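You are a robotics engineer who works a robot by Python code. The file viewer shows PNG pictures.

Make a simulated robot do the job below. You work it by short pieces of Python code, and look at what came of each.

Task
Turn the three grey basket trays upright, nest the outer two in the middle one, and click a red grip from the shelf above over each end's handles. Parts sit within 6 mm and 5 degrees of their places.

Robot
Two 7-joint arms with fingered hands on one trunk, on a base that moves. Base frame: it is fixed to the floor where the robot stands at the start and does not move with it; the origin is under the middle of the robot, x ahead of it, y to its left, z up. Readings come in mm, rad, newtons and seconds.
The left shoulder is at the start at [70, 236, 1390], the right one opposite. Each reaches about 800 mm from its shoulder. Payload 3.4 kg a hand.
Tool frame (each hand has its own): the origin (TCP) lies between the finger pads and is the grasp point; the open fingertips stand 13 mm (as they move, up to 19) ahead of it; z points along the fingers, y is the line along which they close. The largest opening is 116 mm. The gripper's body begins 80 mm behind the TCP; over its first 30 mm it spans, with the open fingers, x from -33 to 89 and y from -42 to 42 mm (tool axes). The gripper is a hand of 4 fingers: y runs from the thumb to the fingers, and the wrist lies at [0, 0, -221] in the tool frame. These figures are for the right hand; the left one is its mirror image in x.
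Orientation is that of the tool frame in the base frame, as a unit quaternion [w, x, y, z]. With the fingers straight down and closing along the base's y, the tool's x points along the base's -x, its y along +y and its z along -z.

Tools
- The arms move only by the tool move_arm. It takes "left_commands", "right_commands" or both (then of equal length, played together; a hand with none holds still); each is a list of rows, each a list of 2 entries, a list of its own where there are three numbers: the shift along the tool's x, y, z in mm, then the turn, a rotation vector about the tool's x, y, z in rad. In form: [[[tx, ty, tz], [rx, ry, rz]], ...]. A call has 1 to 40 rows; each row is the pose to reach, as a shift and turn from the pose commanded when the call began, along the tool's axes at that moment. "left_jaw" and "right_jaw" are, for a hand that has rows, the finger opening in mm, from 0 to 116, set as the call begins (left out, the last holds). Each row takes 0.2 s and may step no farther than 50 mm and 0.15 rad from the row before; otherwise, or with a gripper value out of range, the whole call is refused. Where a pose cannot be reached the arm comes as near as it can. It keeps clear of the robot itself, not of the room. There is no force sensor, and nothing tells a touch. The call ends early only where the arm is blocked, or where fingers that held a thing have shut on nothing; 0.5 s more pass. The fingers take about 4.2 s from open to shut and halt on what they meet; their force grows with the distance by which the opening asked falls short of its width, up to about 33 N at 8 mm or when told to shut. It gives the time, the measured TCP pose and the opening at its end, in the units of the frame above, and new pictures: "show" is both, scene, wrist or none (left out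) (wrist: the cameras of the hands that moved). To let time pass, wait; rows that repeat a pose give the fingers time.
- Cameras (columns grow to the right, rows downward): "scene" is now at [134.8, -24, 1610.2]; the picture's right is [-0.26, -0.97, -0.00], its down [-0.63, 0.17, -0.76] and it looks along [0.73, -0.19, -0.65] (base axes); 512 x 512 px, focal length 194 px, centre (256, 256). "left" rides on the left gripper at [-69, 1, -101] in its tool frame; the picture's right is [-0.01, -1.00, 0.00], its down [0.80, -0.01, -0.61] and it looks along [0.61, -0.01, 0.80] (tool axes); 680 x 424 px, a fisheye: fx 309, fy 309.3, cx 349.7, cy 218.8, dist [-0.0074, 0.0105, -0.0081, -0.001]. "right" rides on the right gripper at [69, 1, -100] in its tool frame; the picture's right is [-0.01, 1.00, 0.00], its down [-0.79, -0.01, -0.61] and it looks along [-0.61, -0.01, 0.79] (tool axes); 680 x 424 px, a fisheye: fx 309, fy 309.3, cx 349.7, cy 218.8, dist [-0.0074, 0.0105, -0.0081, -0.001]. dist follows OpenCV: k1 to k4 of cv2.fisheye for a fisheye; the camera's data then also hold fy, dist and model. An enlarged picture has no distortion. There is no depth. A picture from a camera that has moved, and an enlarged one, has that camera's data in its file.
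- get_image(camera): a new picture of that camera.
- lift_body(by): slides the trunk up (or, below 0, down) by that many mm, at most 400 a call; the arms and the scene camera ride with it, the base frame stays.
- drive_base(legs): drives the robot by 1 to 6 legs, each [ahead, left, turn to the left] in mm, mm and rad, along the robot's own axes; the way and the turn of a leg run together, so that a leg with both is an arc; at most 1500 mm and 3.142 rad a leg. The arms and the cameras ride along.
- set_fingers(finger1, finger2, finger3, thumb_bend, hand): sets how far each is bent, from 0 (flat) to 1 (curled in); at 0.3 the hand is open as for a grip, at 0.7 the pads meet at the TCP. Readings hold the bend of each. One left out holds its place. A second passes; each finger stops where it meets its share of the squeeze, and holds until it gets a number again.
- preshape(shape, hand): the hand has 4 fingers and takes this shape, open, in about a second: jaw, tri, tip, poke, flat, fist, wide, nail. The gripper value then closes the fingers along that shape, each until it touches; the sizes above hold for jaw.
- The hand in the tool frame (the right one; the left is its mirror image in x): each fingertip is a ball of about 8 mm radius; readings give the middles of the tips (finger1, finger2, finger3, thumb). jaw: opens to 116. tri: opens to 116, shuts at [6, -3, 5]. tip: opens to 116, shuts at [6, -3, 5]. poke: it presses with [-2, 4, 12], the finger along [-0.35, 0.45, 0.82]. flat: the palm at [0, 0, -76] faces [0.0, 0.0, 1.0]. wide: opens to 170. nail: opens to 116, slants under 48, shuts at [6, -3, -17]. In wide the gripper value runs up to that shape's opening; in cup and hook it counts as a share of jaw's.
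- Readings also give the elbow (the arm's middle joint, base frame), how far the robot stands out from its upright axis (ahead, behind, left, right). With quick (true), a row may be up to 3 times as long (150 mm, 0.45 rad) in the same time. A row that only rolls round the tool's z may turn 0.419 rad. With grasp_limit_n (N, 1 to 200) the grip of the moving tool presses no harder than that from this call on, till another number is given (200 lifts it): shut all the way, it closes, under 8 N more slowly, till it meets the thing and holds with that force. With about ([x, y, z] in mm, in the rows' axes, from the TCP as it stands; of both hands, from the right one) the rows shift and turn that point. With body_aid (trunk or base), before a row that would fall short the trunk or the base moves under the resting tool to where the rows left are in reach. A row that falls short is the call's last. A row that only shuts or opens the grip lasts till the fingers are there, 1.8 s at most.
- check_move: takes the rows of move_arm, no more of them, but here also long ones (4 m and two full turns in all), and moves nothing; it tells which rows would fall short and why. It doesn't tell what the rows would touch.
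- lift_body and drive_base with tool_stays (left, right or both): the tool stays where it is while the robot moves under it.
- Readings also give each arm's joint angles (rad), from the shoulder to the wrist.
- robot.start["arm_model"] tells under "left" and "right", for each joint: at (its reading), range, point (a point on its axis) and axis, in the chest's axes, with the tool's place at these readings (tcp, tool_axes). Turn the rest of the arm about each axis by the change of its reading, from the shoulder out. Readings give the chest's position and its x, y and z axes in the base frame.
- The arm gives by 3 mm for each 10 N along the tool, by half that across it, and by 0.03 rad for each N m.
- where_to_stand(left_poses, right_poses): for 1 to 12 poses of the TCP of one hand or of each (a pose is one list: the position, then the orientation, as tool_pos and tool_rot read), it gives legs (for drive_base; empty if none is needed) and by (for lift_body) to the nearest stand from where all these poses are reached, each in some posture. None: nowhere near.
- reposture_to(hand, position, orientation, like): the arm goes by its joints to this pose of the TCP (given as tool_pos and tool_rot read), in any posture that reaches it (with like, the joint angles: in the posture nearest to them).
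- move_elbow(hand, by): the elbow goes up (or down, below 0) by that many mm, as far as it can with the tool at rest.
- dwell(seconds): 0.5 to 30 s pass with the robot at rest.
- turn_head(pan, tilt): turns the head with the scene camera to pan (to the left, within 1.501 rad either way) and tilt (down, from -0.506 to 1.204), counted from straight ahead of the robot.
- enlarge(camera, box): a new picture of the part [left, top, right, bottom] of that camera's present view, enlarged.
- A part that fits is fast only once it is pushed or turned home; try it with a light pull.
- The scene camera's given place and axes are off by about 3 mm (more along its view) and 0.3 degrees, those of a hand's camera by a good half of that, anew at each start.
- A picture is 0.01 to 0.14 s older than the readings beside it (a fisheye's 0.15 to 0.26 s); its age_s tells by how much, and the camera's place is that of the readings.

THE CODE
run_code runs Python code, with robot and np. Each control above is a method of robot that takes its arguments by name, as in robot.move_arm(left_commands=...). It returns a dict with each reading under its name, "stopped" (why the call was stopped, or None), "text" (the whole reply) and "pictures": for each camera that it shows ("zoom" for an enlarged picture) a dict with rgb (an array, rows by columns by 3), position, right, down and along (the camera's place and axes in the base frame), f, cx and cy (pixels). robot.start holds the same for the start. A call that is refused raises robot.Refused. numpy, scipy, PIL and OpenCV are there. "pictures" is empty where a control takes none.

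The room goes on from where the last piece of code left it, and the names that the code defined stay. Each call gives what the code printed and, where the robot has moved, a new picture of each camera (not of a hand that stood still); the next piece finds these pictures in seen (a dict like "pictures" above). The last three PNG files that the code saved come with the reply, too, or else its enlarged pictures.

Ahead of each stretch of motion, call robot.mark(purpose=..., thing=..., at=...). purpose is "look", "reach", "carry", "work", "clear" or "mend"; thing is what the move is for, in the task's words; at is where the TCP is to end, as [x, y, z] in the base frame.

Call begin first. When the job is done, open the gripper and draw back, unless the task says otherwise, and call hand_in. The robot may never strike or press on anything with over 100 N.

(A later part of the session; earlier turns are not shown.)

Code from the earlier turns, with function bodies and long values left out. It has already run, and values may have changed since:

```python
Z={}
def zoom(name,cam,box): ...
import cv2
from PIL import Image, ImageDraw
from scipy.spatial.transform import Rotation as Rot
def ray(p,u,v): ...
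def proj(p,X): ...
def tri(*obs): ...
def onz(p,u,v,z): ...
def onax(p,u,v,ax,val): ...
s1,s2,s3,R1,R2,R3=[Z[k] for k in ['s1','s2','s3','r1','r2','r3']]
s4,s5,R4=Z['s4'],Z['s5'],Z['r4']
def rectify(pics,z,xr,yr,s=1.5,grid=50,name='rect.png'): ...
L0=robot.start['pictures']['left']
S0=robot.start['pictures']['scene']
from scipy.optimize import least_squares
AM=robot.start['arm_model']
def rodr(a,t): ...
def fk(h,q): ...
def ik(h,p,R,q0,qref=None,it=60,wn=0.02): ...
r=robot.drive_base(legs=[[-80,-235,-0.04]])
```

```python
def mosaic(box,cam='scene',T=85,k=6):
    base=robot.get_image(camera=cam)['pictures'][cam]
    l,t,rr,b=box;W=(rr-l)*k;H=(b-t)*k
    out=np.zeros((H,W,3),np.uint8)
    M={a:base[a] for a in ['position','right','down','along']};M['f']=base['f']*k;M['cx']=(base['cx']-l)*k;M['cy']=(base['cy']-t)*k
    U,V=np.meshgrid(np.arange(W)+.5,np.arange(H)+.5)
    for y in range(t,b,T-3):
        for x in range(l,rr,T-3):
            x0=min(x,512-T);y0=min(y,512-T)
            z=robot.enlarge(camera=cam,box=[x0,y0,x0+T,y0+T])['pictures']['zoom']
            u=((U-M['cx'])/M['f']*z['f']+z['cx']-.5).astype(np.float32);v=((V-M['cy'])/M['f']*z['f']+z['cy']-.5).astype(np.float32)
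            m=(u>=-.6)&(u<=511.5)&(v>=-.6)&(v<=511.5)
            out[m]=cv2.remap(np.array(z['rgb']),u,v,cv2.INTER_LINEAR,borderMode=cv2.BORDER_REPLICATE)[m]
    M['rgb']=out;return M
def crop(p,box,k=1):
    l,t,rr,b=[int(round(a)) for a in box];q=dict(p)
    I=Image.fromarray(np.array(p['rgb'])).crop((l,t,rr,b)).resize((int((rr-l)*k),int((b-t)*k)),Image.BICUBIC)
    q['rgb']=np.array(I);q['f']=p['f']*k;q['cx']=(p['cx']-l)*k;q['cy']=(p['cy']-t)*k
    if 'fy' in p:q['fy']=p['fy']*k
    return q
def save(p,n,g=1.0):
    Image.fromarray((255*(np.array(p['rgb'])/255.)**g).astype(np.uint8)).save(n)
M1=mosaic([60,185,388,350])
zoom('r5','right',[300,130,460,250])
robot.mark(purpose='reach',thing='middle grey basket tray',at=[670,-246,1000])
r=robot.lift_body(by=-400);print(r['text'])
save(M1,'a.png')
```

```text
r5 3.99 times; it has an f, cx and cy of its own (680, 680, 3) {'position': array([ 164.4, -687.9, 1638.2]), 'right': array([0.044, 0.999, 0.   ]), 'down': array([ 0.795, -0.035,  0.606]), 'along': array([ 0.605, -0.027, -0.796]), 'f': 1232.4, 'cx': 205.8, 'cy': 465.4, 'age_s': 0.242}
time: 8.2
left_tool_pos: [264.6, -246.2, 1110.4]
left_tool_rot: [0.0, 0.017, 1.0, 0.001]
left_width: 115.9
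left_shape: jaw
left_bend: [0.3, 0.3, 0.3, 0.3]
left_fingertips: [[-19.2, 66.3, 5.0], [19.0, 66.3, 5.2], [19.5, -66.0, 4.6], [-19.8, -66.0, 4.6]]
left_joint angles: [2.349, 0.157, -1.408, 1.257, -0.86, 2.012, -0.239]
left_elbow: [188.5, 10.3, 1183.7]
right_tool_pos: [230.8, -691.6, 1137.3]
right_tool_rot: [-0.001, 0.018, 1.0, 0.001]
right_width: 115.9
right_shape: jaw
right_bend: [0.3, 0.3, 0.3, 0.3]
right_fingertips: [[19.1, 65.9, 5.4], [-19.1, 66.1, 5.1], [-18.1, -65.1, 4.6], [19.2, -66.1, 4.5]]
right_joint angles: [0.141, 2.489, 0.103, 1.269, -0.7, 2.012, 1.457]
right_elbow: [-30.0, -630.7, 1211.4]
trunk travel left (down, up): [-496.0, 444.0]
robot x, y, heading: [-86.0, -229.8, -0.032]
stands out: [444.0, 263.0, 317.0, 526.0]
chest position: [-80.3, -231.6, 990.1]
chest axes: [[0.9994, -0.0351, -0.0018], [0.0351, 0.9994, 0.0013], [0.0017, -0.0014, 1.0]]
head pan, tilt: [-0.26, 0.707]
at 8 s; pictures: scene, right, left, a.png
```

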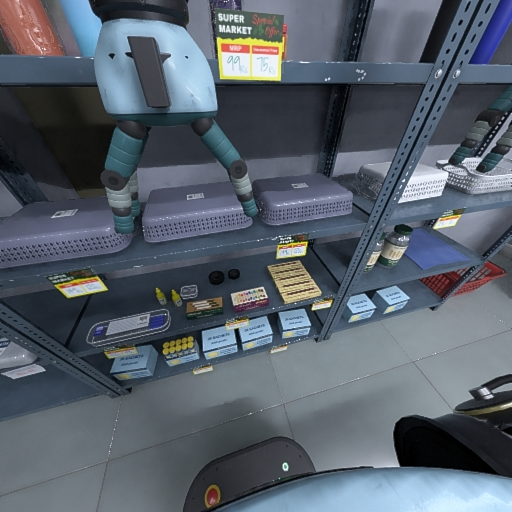

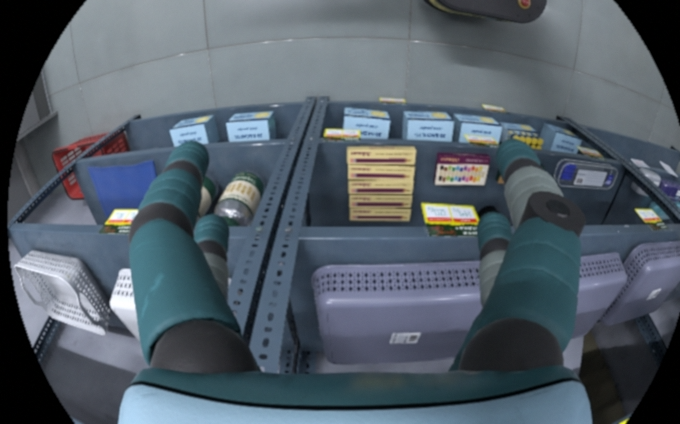

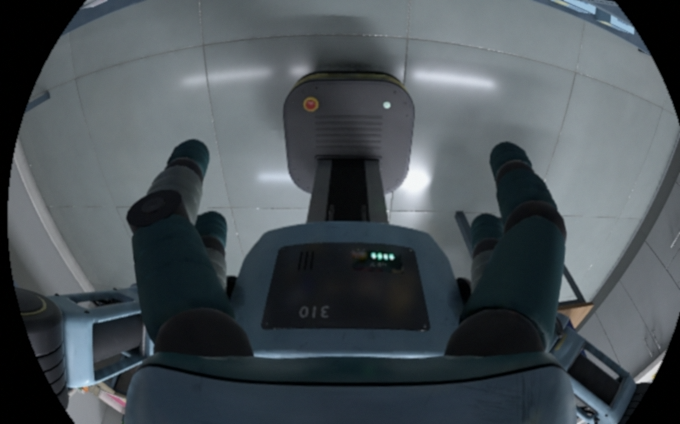

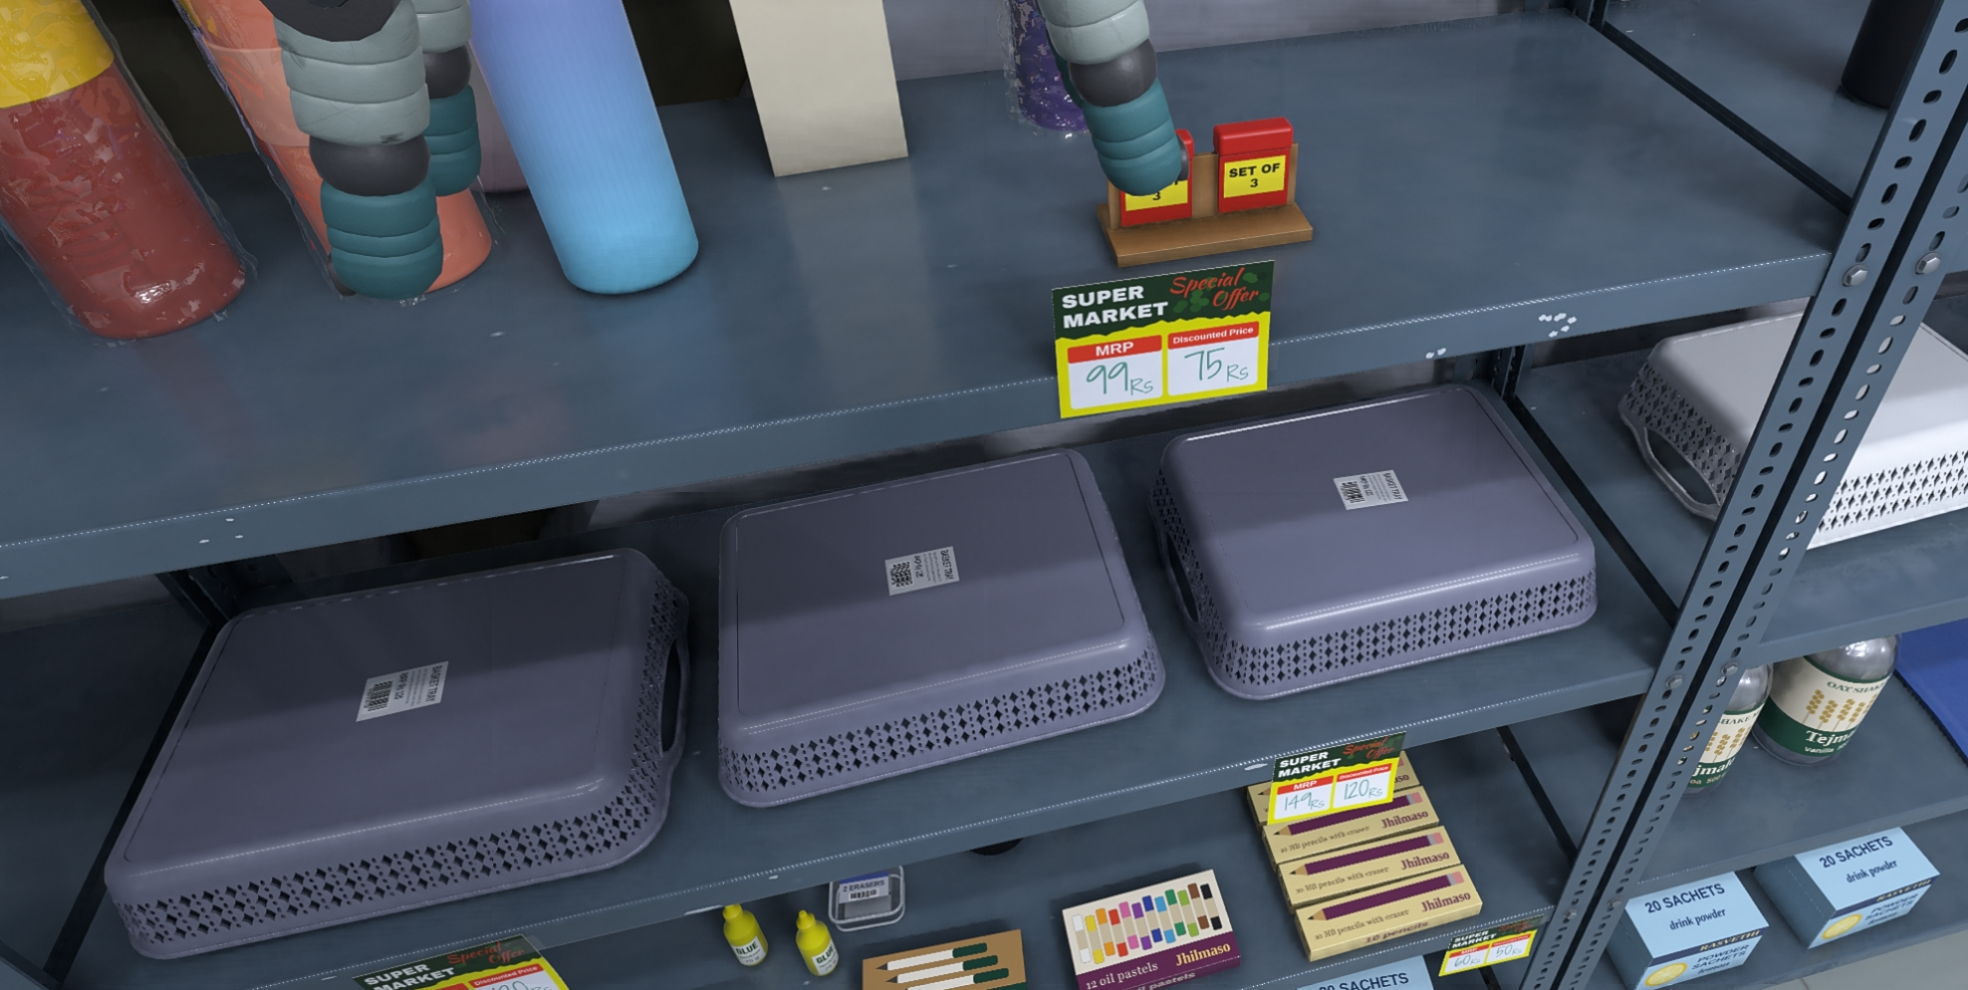

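```python
M2=mosaic([0,140,410,304])
M2a=crop(M2,[0,150,1300,984]);M2b=crop(M2,[1100,50,2460,800])
save(M2a,'a.png',0.8);save(M2b,'b.png',0.8)
M2c=mosaic([205,0,369,90]);save(M2c,'c.png')
zoom('r6','right',[270,200,490,380])
```

```text
r6 2.63 times; it has an f, cx and cy of its own (680, 680, 3) {'position': array([ 163. , -689.9, 1237.8]), 'right': array([0.043, 0.999, 0.001]), 'down': array([ 0.796, -0.035,  0.605]), 'along': array([ 0.604, -0.026, -0.797]), 'f': 812.2, 'cx': 237.1, 'cy': 112.5, 'age_s': 0.241}
at 8 s; pictures: a.png, b.png, c.png
```

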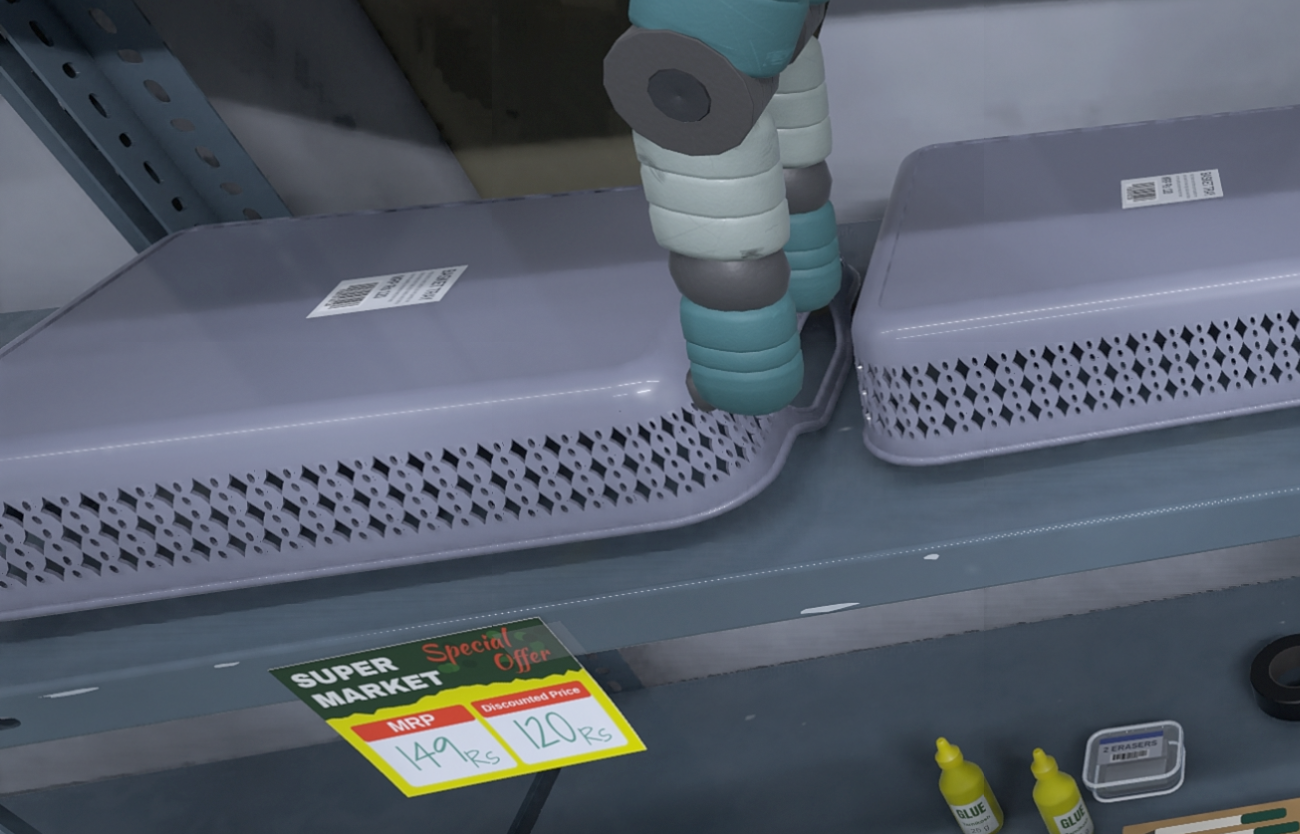

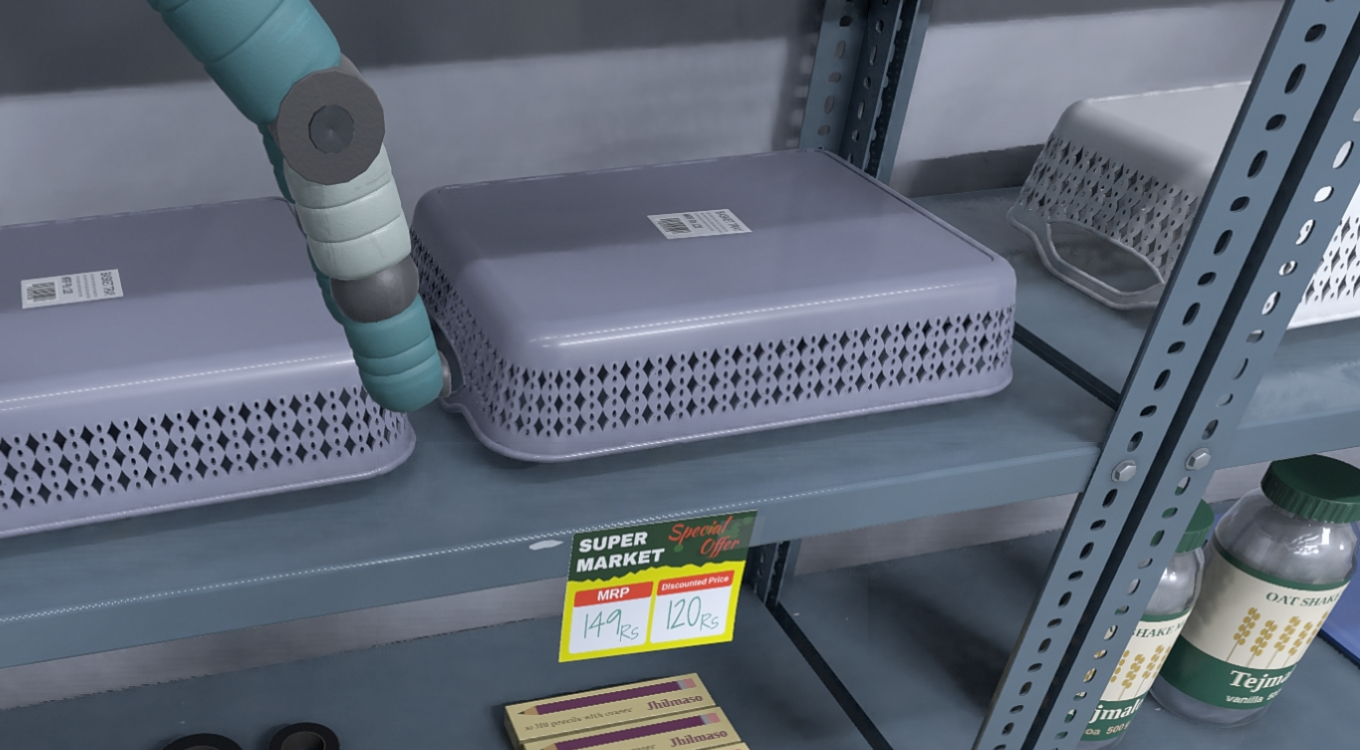

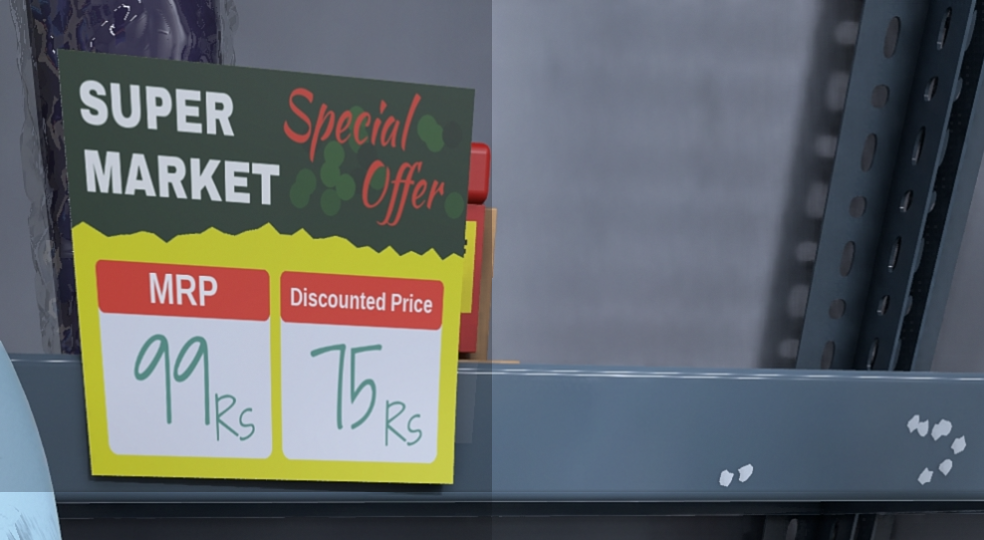

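```python
print('mid label FL',tri((M1,890,596),(M2a,1122,209),(s5,217,206)))
print('mid label FR',tri((M1,960,581),(M2a,1223,197),(s5,282,192)))
print('mid label BL',tri((M1,884,560),(M2a,1120,180),(s5,204,171)))
print('mid label BR',tri((M1,952,546),(M2a,1219,169),(s5,268,159)))
print('left label FL',tri((M1,356,721),(M2a,306,318),(s1,195,296)))
print('left label FR',tri((M1,442,702),(M2a,441,301),(s1,247,286)))
print('left label BL',tri((M1,364,679),(M2a,338,280),(s1,195,266)))
print('left label BR',tri((M1,448,661),(M2a,468,265),(s1,245,257)))
print('right label FL',tri((M1,1346,509),(M2b,667,239),(s4,213,162)))
print('right label FR',tri((M1,1409,501),(M2b,752,231),(s4,272,153)))
print('right label BL',tri((M1,1333,478),(M2b,647,215),(s4,192,130)))
print('right label BR',tri((M1,1395,470),(M2b,729,209),(s4,250,123)))
print('lowtag TR',tri((M1,1403,732),(M2b,757,511),(s4,287,380)))
print('lowtag BL',tri((M1,1268,824),(M2b,558,662),(s4,138,467)))
print('lowtagL TR',tri((M1,524,936),(M2a,541,617),(s1,309,441)))
print('lowtagL TL',tri((M1,352,979),(M2a,269,669),(s1,201,466)))
print('lowtagL BR',tri((M2a,647,749),(s1,325,480)))
print('uptag BL',tri((M1,1061,418),(M2c,92,476),(s3,122,468)))
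print('uptag TR',tri((M1,1274,261),(M2c,475,89),(s3,389,301)))
print('bolt',tri((M1,1675,682),(M2b,1124,470)))
def plane(p,a,b):
    o,d1=ray(p,*a);_,d2=ray(p,*b);n=np.cross(d1,d2);n/=np.linalg.norm(n);return n,n@o
def line_at(y,*pl):
    A=np.array([[n[0],n[2]] for n,c in pl]);b=np.array([c-n[1]*y for n,c in pl]);s=np.linalg.lstsq(A,b,rcond=None)[0];return y,s,A@s-b
for y in (100,-246,-600):
    print('low top edge',line_at(y,plane(M1,(600,917),(1250,758)),plane(M2,(600,596+150),(1100+800,496+50))))
    print('low bot edge',line_at(y,plane(M1,(600,941),(1240,786)),plane(M2,(600,651+150),(1100+800,539+50))))
    print('up top edge',line_at(y,plane(M1,(0,546),(1800,257)),plane(M2c,(30,360),(960,377))))
    print('up bot edge',line_at(y,plane(M1,(0,598),(1800,299)),plane(M2c,(70,502),(960,499))))
print('mid rim',line_at(-246,plane(M1,(800,802),(1120,721)),plane(M2,(950,463+150),(1100+350,480+50))))
print('left rim',line_at(109,plane(M1,(200,954),(580,876)),plane(M2a,(10,619),(650,531))))
print('right rim',line_at(-610,plane(M1,(1290,696),(1560,635)),plane(M2b,(580,459),(970,398))))
```

```text
mid label FL (array([ 665.921, -220.17 ,  947.994]), [1.1, 1.5, 1.4])
mid label FR (array([ 665.242, -272.814,  948.587]), [1.1, 2.2, 2.4])
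mid label BL (array([ 702.687, -220.399,  949.012]), [0.6, 1.6, 1.7])
mid label BR (array([ 701.063, -273.447,  949.784]), [0.6, 1.7, 2.3])
left label FL (array([659.299, 137.432, 946.771]), [0.4, 1.5, 1.5])
left label FR (array([658.827,  84.762, 946.851]), [0.8, 1.3, 0.7])
left label BL (array([696.107, 138.49 , 947.985]), [1.1, 2.0, 3.1])
left label BR (array([696.459,  85.985, 947.15 ]), [0.7, 1.5, 1.8])
right label FL (array([ 649.413, -582.415,  949.902]), [0.3, 1.3, 1.2])
right label FR (array([ 644.189, -634.984,  950.461]), [1.5, 1.5, 1.9])
right label BL (array([ 686.673, -586.762,  950.164]), [0.7, 1.2, 1.5])
right label BR (array([ 681.394, -639.909,  949.93 ]), [1.2, 1.8, 1.7])
lowtag TR (array([ 494.931, -573.012,  862.507]), [1.1, 1.4, 2.3])
lowtag BL (array([ 496.555, -467.406,  780.604]), [1.1, 2.2, 1.2])
lowtagL TR (array([520.563,  46.39 , 861.203]), [0.7, 1.3, 1.5])
lowtagL TL (array([526.445, 151.153, 854.728]), [0.6, 0.8, 1.2])
lowtagL BR (array([517.758,  42.568, 776.018]), [2.0, 2.0])
uptag BL (array([ 505.054, -333.245, 1224.722]), [0.8, 1.4, 1.4])
uptag TR (array([ 501.277, -443.967, 1301.571]), [1.0, 1.1, 1.3])
bolt (array([ 481.617, -803.21 ,  852.07 ]), [1.0, 1.0])
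low top edge (100, array([513.89 , 873.445]), array([0., 0.]))
low bot edge (100, array([516.86 , 841.183]), array([0., 0.]))
up top edge (100, array([ 528.24 , 1245.294]), array([-0., -0.]))
up bot edge (100, array([ 528.536, 1216.004]), array([0., 0.]))
low top edge (-246, array([510.718, 865.035]), array([0., 0.]))
low bot edge (-246, array([508.548, 836.832]), array([0., 0.]))
up top edge (-246, array([ 512.794, 1247.55 ]), array([-0., -0.]))
up bot edge (-246, array([ 512.307, 1218.108]), array([0., 0.]))
low top edge (-600, array([507.474, 856.431]), array([0., 0.]))
low bot edge (-600, array([500.043, 832.38 ]), array([0., 0.]))
up top edge (-600, array([ 496.991, 1249.859]), array([-0., -0.]))
up bot edge (-600, array([ 495.704, 1220.261]), array([0., 0.]))
mid rim (-246, array([551.722, 884.388]), array([-0., -0.]))
left rim (109, array([546.114, 881.915]), array([0., 0.]))
right rim (-610, array([529.985, 887.391]), array([-0., -0.]))
at 8 s; pictures: none, as the robot has not moved
```

```python
save(Z['r5'],'a.png');save(Z['r6'],'b.png')
zoom('r7','right',[365,300,445,380]);save(Z['r7'],'c.png')
```

```text
r7 6.70 times; it has an f, cx and cy of its own (680, 680, 3) {'position': array([ 163. , -689.9, 1237.8]), 'right': array([0.043, 0.999, 0.001]), 'down': array([ 0.796, -0.035,  0.605]), 'along': array([ 0.604, -0.026, -0.797]), 'f': 2070.8, 'cx': -78.8, 'cy': -557.1, 'age_s': 0.241}
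at 8 s; pictures: a.png, b.png, c.png
```

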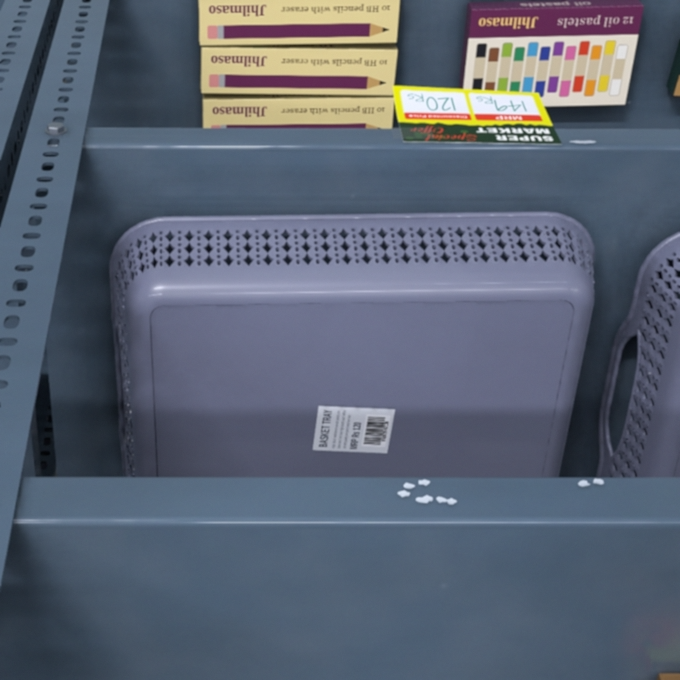

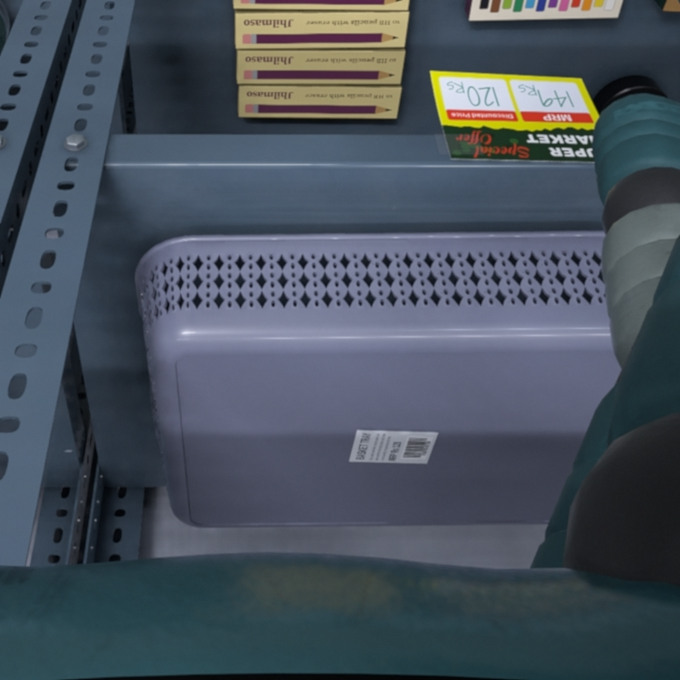

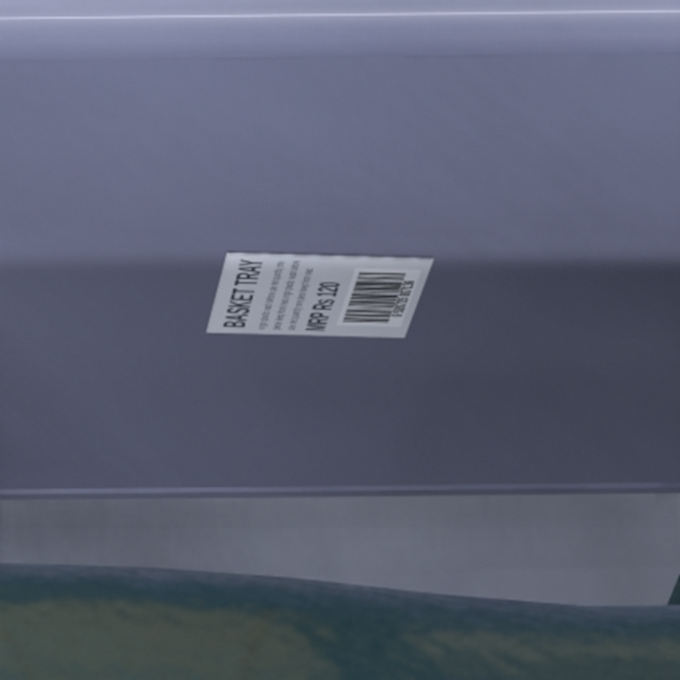

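```python
R5,R6,R7,t1=Z['r5'],Z['r6'],Z['r7'],Z['t1']
def tag(ps,cam,view):
    for p in ps:p['cam']=cam;p['view']=view
tag([s1,s2,s3,s4,s5],'scene','s0');tag([M1,t1],'scene','s1');tag([M2,M2a,M2b,M2c],'scene','s2')
tag([R1,R2,R3,R4],'right','r0');tag([R5],'right','r1');tag([R6,R7],'right','r2')
OBS={
'mFL':[(M1,890,596),(M2a,1122,209),(s5,217,206)],'mFR':[(M1,960,581),(M2a,1223,197),(s5,282,192)],
'mBL':[(M1,884,560),(M2a,1120,180),(s5,204,171)],'mBR':[(M1,952,546),(M2a,1219,169),(s5,268,159)],
'lFL':[(M1,356,721),(M2a,306,318),(s1,195,296)],'lFR':[(M1,442,702),(M2a,441,301),(s1,247,286)],
'lBL':[(M1,364,679),(M2a,338,280),(s1,195,266)],'lBR':[(M1,448,661),(M2a,468,265),(s1,245,257)],
'rFL':[(M1,1346,509),(M2b,667,239),(s4,213,162),(R5,396,409),(R7,434,258)],
'rFR':[(M1,1409,501),(M2b,752,231),(s4,272,153),(R4,80,556),(R5,318,405),(R7,226,252)],
'rBL':[(M1,1333,478),(M2b,647,215),(s4,192,130),(R5,388,453),(R7,406,338)],
'rBR':[(M1,1395,470),(M2b,729,209),(s4,250,123),(R5,312,450),(R7,205,333)],
'tTR':[(M1,1403,732),(M2b,757,511),(s4,287,380),(R4,210,145),(R5,403,141),(R6,450,159)],
'tBL':[(M1,1268,824),(M2b,558,662),(s4,138,467),(R4,464,95),(R5,539,93),(R6,581,78)],
'tBR':[(M1,1392,800),(M2b,733,641),(s4,254,445),(R4,238,77),(R5,393,85),(R6,430,70)],
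'tTL':[(M1,1275,757),(M2b,573,533),(s4,165,403),(R4,455,159),(R5,561,143)],
'sc':[(M1,1256,767),(M2b,545,545),(s4,147,409),(R4,490,157),(R5,583,142)],
'LTR':[(M1,524,936),(M2a,541,617),(s1,309,441)],'LTL':[(M1,352,979),(M2a,269,669),(s1,201,466)],
'uBL':[(M1,1061,418),(M2c,92,476),(s3,122,468),(R3,150,428)],'uTR':[(M1,1274,261),(M2c,475,89),(s3,389,301),(R1,340,68)],
'uBR':[(M1,1267,390),(M2c,453,484),(s3,333,441),(R4,529,565)],'uTL':[(M1,1052,288),(M2c,58,49),(s3,163,329),(R3,170,488)],
'stFLt':[(s3,141,291),(R1,545,256),(t1,188,348)],'stFRt':[(s3,343,264),(R1,114,244),(t1,384,321)],
'stFLb':[(s3,139,302),(R1,543,240),(t1,189,360)],'stFRb':[(s3,339,276),(R1,116,227),(t1,383,331)],
}
def adj(p,e,vw=None):
    B=np.stack([p['right'],p['down'],p['along']],1);q=dict(p)
    pos=p['position']+B@e[:3];B=B@Rot.from_rotvec(e[3:]).as_matrix()
    if vw is not None:pos=pos+vw[:3];B=Rot.from_rotvec(vw[3:]).as_matrix()@B
    q['position']=pos;q['right'],q['down'],q['along']=B.T;return q
def BA(OBS,level=[]):
    names=list(OBS);views=sorted({o[0]['view'] for v in OBS.values() for o in v});cams=['scene','right','left']
    x0=np.r_[np.zeros(18+6*len(views)),np.concatenate([tri(*OBS[n])[0] for n in names])]
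    def un(x):
        return {c:x[6*i:6*i+6] for i,c in enumerate(cams)},{v:x[18+6*i:24+6*i] for i,v in enumerate(views)},dict(zip(names,x[18+6*len(views):].reshape(-1,3)))
    def f(x):
        E,V,P=un(x);r=[];cache={}
        for n in names:
            for p,u,v in OBS[n]:
                if id(p) not in cache:cache[id(p)]=adj(p,E[p['cam']],V[p['view']])
                r+=list((proj(cache[id(p)],P[n])[0]-[u,v])/0.8)
        r+=list(E['scene']/[2,2,3,.004,.004,.004])+list(E['right']/[1.2,1.2,1.8,.0025,.0025,.0025])+list(E['left']/[1.2,1.2,1.8,.0025,.0025,.0025])
        for v in views:r+=list(V[v]/[.7,.7,.5,.001,.001,.001])
        for g in level:
            z=np.array([P[n][2] for n in g]);r+=list((z-z.mean())/.3)
        return np.array(r)
    s=least_squares(f,x0,x_scale='jac',loss='soft_l1');print('rms',np.sqrt(np.mean(s.fun**2)))
    return un(s.x)
E,V,P=BA(OBS,[[a+b for a in 'mlr' for b in ['FL','FR','BL','BR']],['stFLb','stFRb']])
print(E);print(V)
for n in P:print(n,P[n])
```

```text
rms 0.6527736760692048
{'scene': array([ 1.169,  1.012, -3.516, -0.002, -0.002,  0.005]), 'right': array([ 0.208,  0.508,  0.865,  0.001, -0.   ,  0.001]), 'left': array([ 0.,  0., -0.,  0.,  0., -0.])}
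{'r0': array([ 0.57 ,  0.318, -0.226,  0.   , -0.   ,  0.   ]), 'r1': array([-0.476, -0.546, -0.001, -0.001,  0.001, -0.   ]), 'r2': array([ 0.146,  0.23 ,  0.23 ,  0.   , -0.001, -0.   ]), 's0': array([-0.239, -0.108, -0.004,  0.001, -0.   ,  0.001]), 's1': array([ 0.017, -0.042,  0.142, -0.   , -0.   , -0.   ]), 's2': array([ 0.018,  0.071, -0.139, -0.   ,  0.001, -0.   ])}
mFL [ 662.208 -218.681  948.447]
mFR [ 661.432 -271.192  948.476]
mBL [ 700.015 -218.974  948.542]
mBR [ 698.805 -272.23   948.534]
lFL [656.978 139.622 948.467]
lFR [656.425  86.676 948.475]
lBL [694.655 141.702 948.577]
lBR [694.072  88.025 948.485]
rFL [ 645.283 -581.464  948.26 ]
rFR [ 639.799 -633.869  948.494]
rBL [ 681.934 -585.125  948.615]
rBR [ 676.6   -637.727  948.7  ]
tTR [ 491.6   -572.831  859.396]
tBL [ 493.797 -465.722  777.822]
tBR [ 485.628 -569.917  773.991]
tTL [ 496.917 -468.586  863.33 ]
sc [ 497.505 -453.717  858.901]
LTR [517.935  49.19  862.15 ]
LTL [524.379 154.277 855.938]
uBL [ 501.09  -332.89  1224.674]
uTR [ 497.736 -444.372 1301.024]
uBR [ 493.666 -442.832 1222.918]
uTL [ 503.082 -334.512 1302.937]
stFLt [ 591.341 -388.018 1256.488]
stFRt [ 585.851 -504.048 1256.525]
stFLb [ 591.005 -388.007 1249.87 ]
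stFRb [ 585.516 -503.993 1249.763]
at 8 s; pictures: none, as the robot has not moved
```

```python
def C(p,cam=None):
    cam=cam or p.get('cam','scene');return adj(p,E[cam],V.get(p.get('view')))
cM1,cM2,cM2a,cM2b,cM2c,cR5,cR6,cs1,cs4,cs5=[C(p) for p in (M1,M2,M2a,M2b,M2c,R5,R6,s1,s4,s5)]
for y in (100,-246,-600):
    print('low top edge',line_at(y,plane(cM1,(600,917),(1250,758)),plane(cM2,(600,596+150),(1100+800,496+50))))
    print('up top edge',line_at(y,plane(cM1,(0,546),(1800,257)),plane(cM2c,(30,360),(960,377))))
    print('up bot edge',line_at(y,plane(cM1,(0,598),(1800,299)),plane(cM2c,(70,502),(960,499))))
print(line_at(-650,plane(cR5,(90,147),(670,146)),plane(cR6,(110,165),(590,165)),plane(cM2b,(600,527),(1090,446))))
print('mid rim',line_at(-246,plane(cM1,(800,802),(1120,721)),plane(cM2,(950,463+150),(1100+350,480+50))))
print('left rim',line_at(109,plane(cM1,(200,954),(580,876)),plane(cM2a,(10,619),(650,531))))
print('right rim',line_at(-610,plane(cM1,(1290,696),(1560,635)),plane(cM2b,(580,459),(970,398)),plane(cR5,(170,216),(540,211)),plane(cR6,(200,235),(600,231))))
print('right perf low',line_at(-610,plane(cR5,(200,230),(520,226)),plane(cR6,(220,253),(590,249))))
print('right perf up',line_at(-610,plane(cR5,(200,266),(520,262)),plane(cR6,(220,310),(590,306))))
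print('upright R',onz(cR6,104,165,865),onz(cM2b,1103,446,865),'L',onz(cs1,50,490,865))
rectify([cM1],948.5,(480,900),(-830,330),1.6,name='a.png')
rectify([cM1],884,(480,900),(-830,330),1.6,name='b.png')
rectify([cs1,cR5],884,(480,900),(-830,330),1.6,name='c.png')
```

```text
low top edge (100, array([511.438, 875.329]), array([-0., -0.]))
up top edge (100, array([ 526.019, 1247.834]), array([0., 0.]))
up bot edge (100, array([ 526.269, 1218.514]), array([-0., -0.]))
low top edge (-246, array([507.467, 865.303]), array([-0., -0.]))
up top edge (-246, array([ 509.847, 1248.396]), array([0., 0.]))
up bot edge (-246, array([ 509.308, 1218.928]), array([-0., -0.]))
low top edge (-600, array([503.405, 855.046]), array([-0., -0.]))
up top edge (-600, array([ 493.302, 1248.971]), array([0., 0.]))
up bot edge (-600, array([ 491.954, 1219.351]), array([-0., -0.]))
(-650, array([489.631, 865.115]), array([-0.251,  0.612,  0.382]))
mid rim (-246, array([548.65 , 884.597]), array([0., 0.]))
left rim (109, array([543.575, 883.927]), array([0., 0.]))
right rim (-610, array([529.718, 883.308]), array([-1.626,  0.139, -1.031, -0.487]))
right perf low (-610, array([537.14 , 892.066]), array([-0., -0.]))
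right perf up (-610, array([543.078, 931.078]), array([0., 0.]))
upright R [ 482.88  -783.575  865.   ] [ 484.013 -786.265  865.   ] L [533.551 290.537 865.   ]
at 8 s; pictures: a.png, b.png, c.png
```

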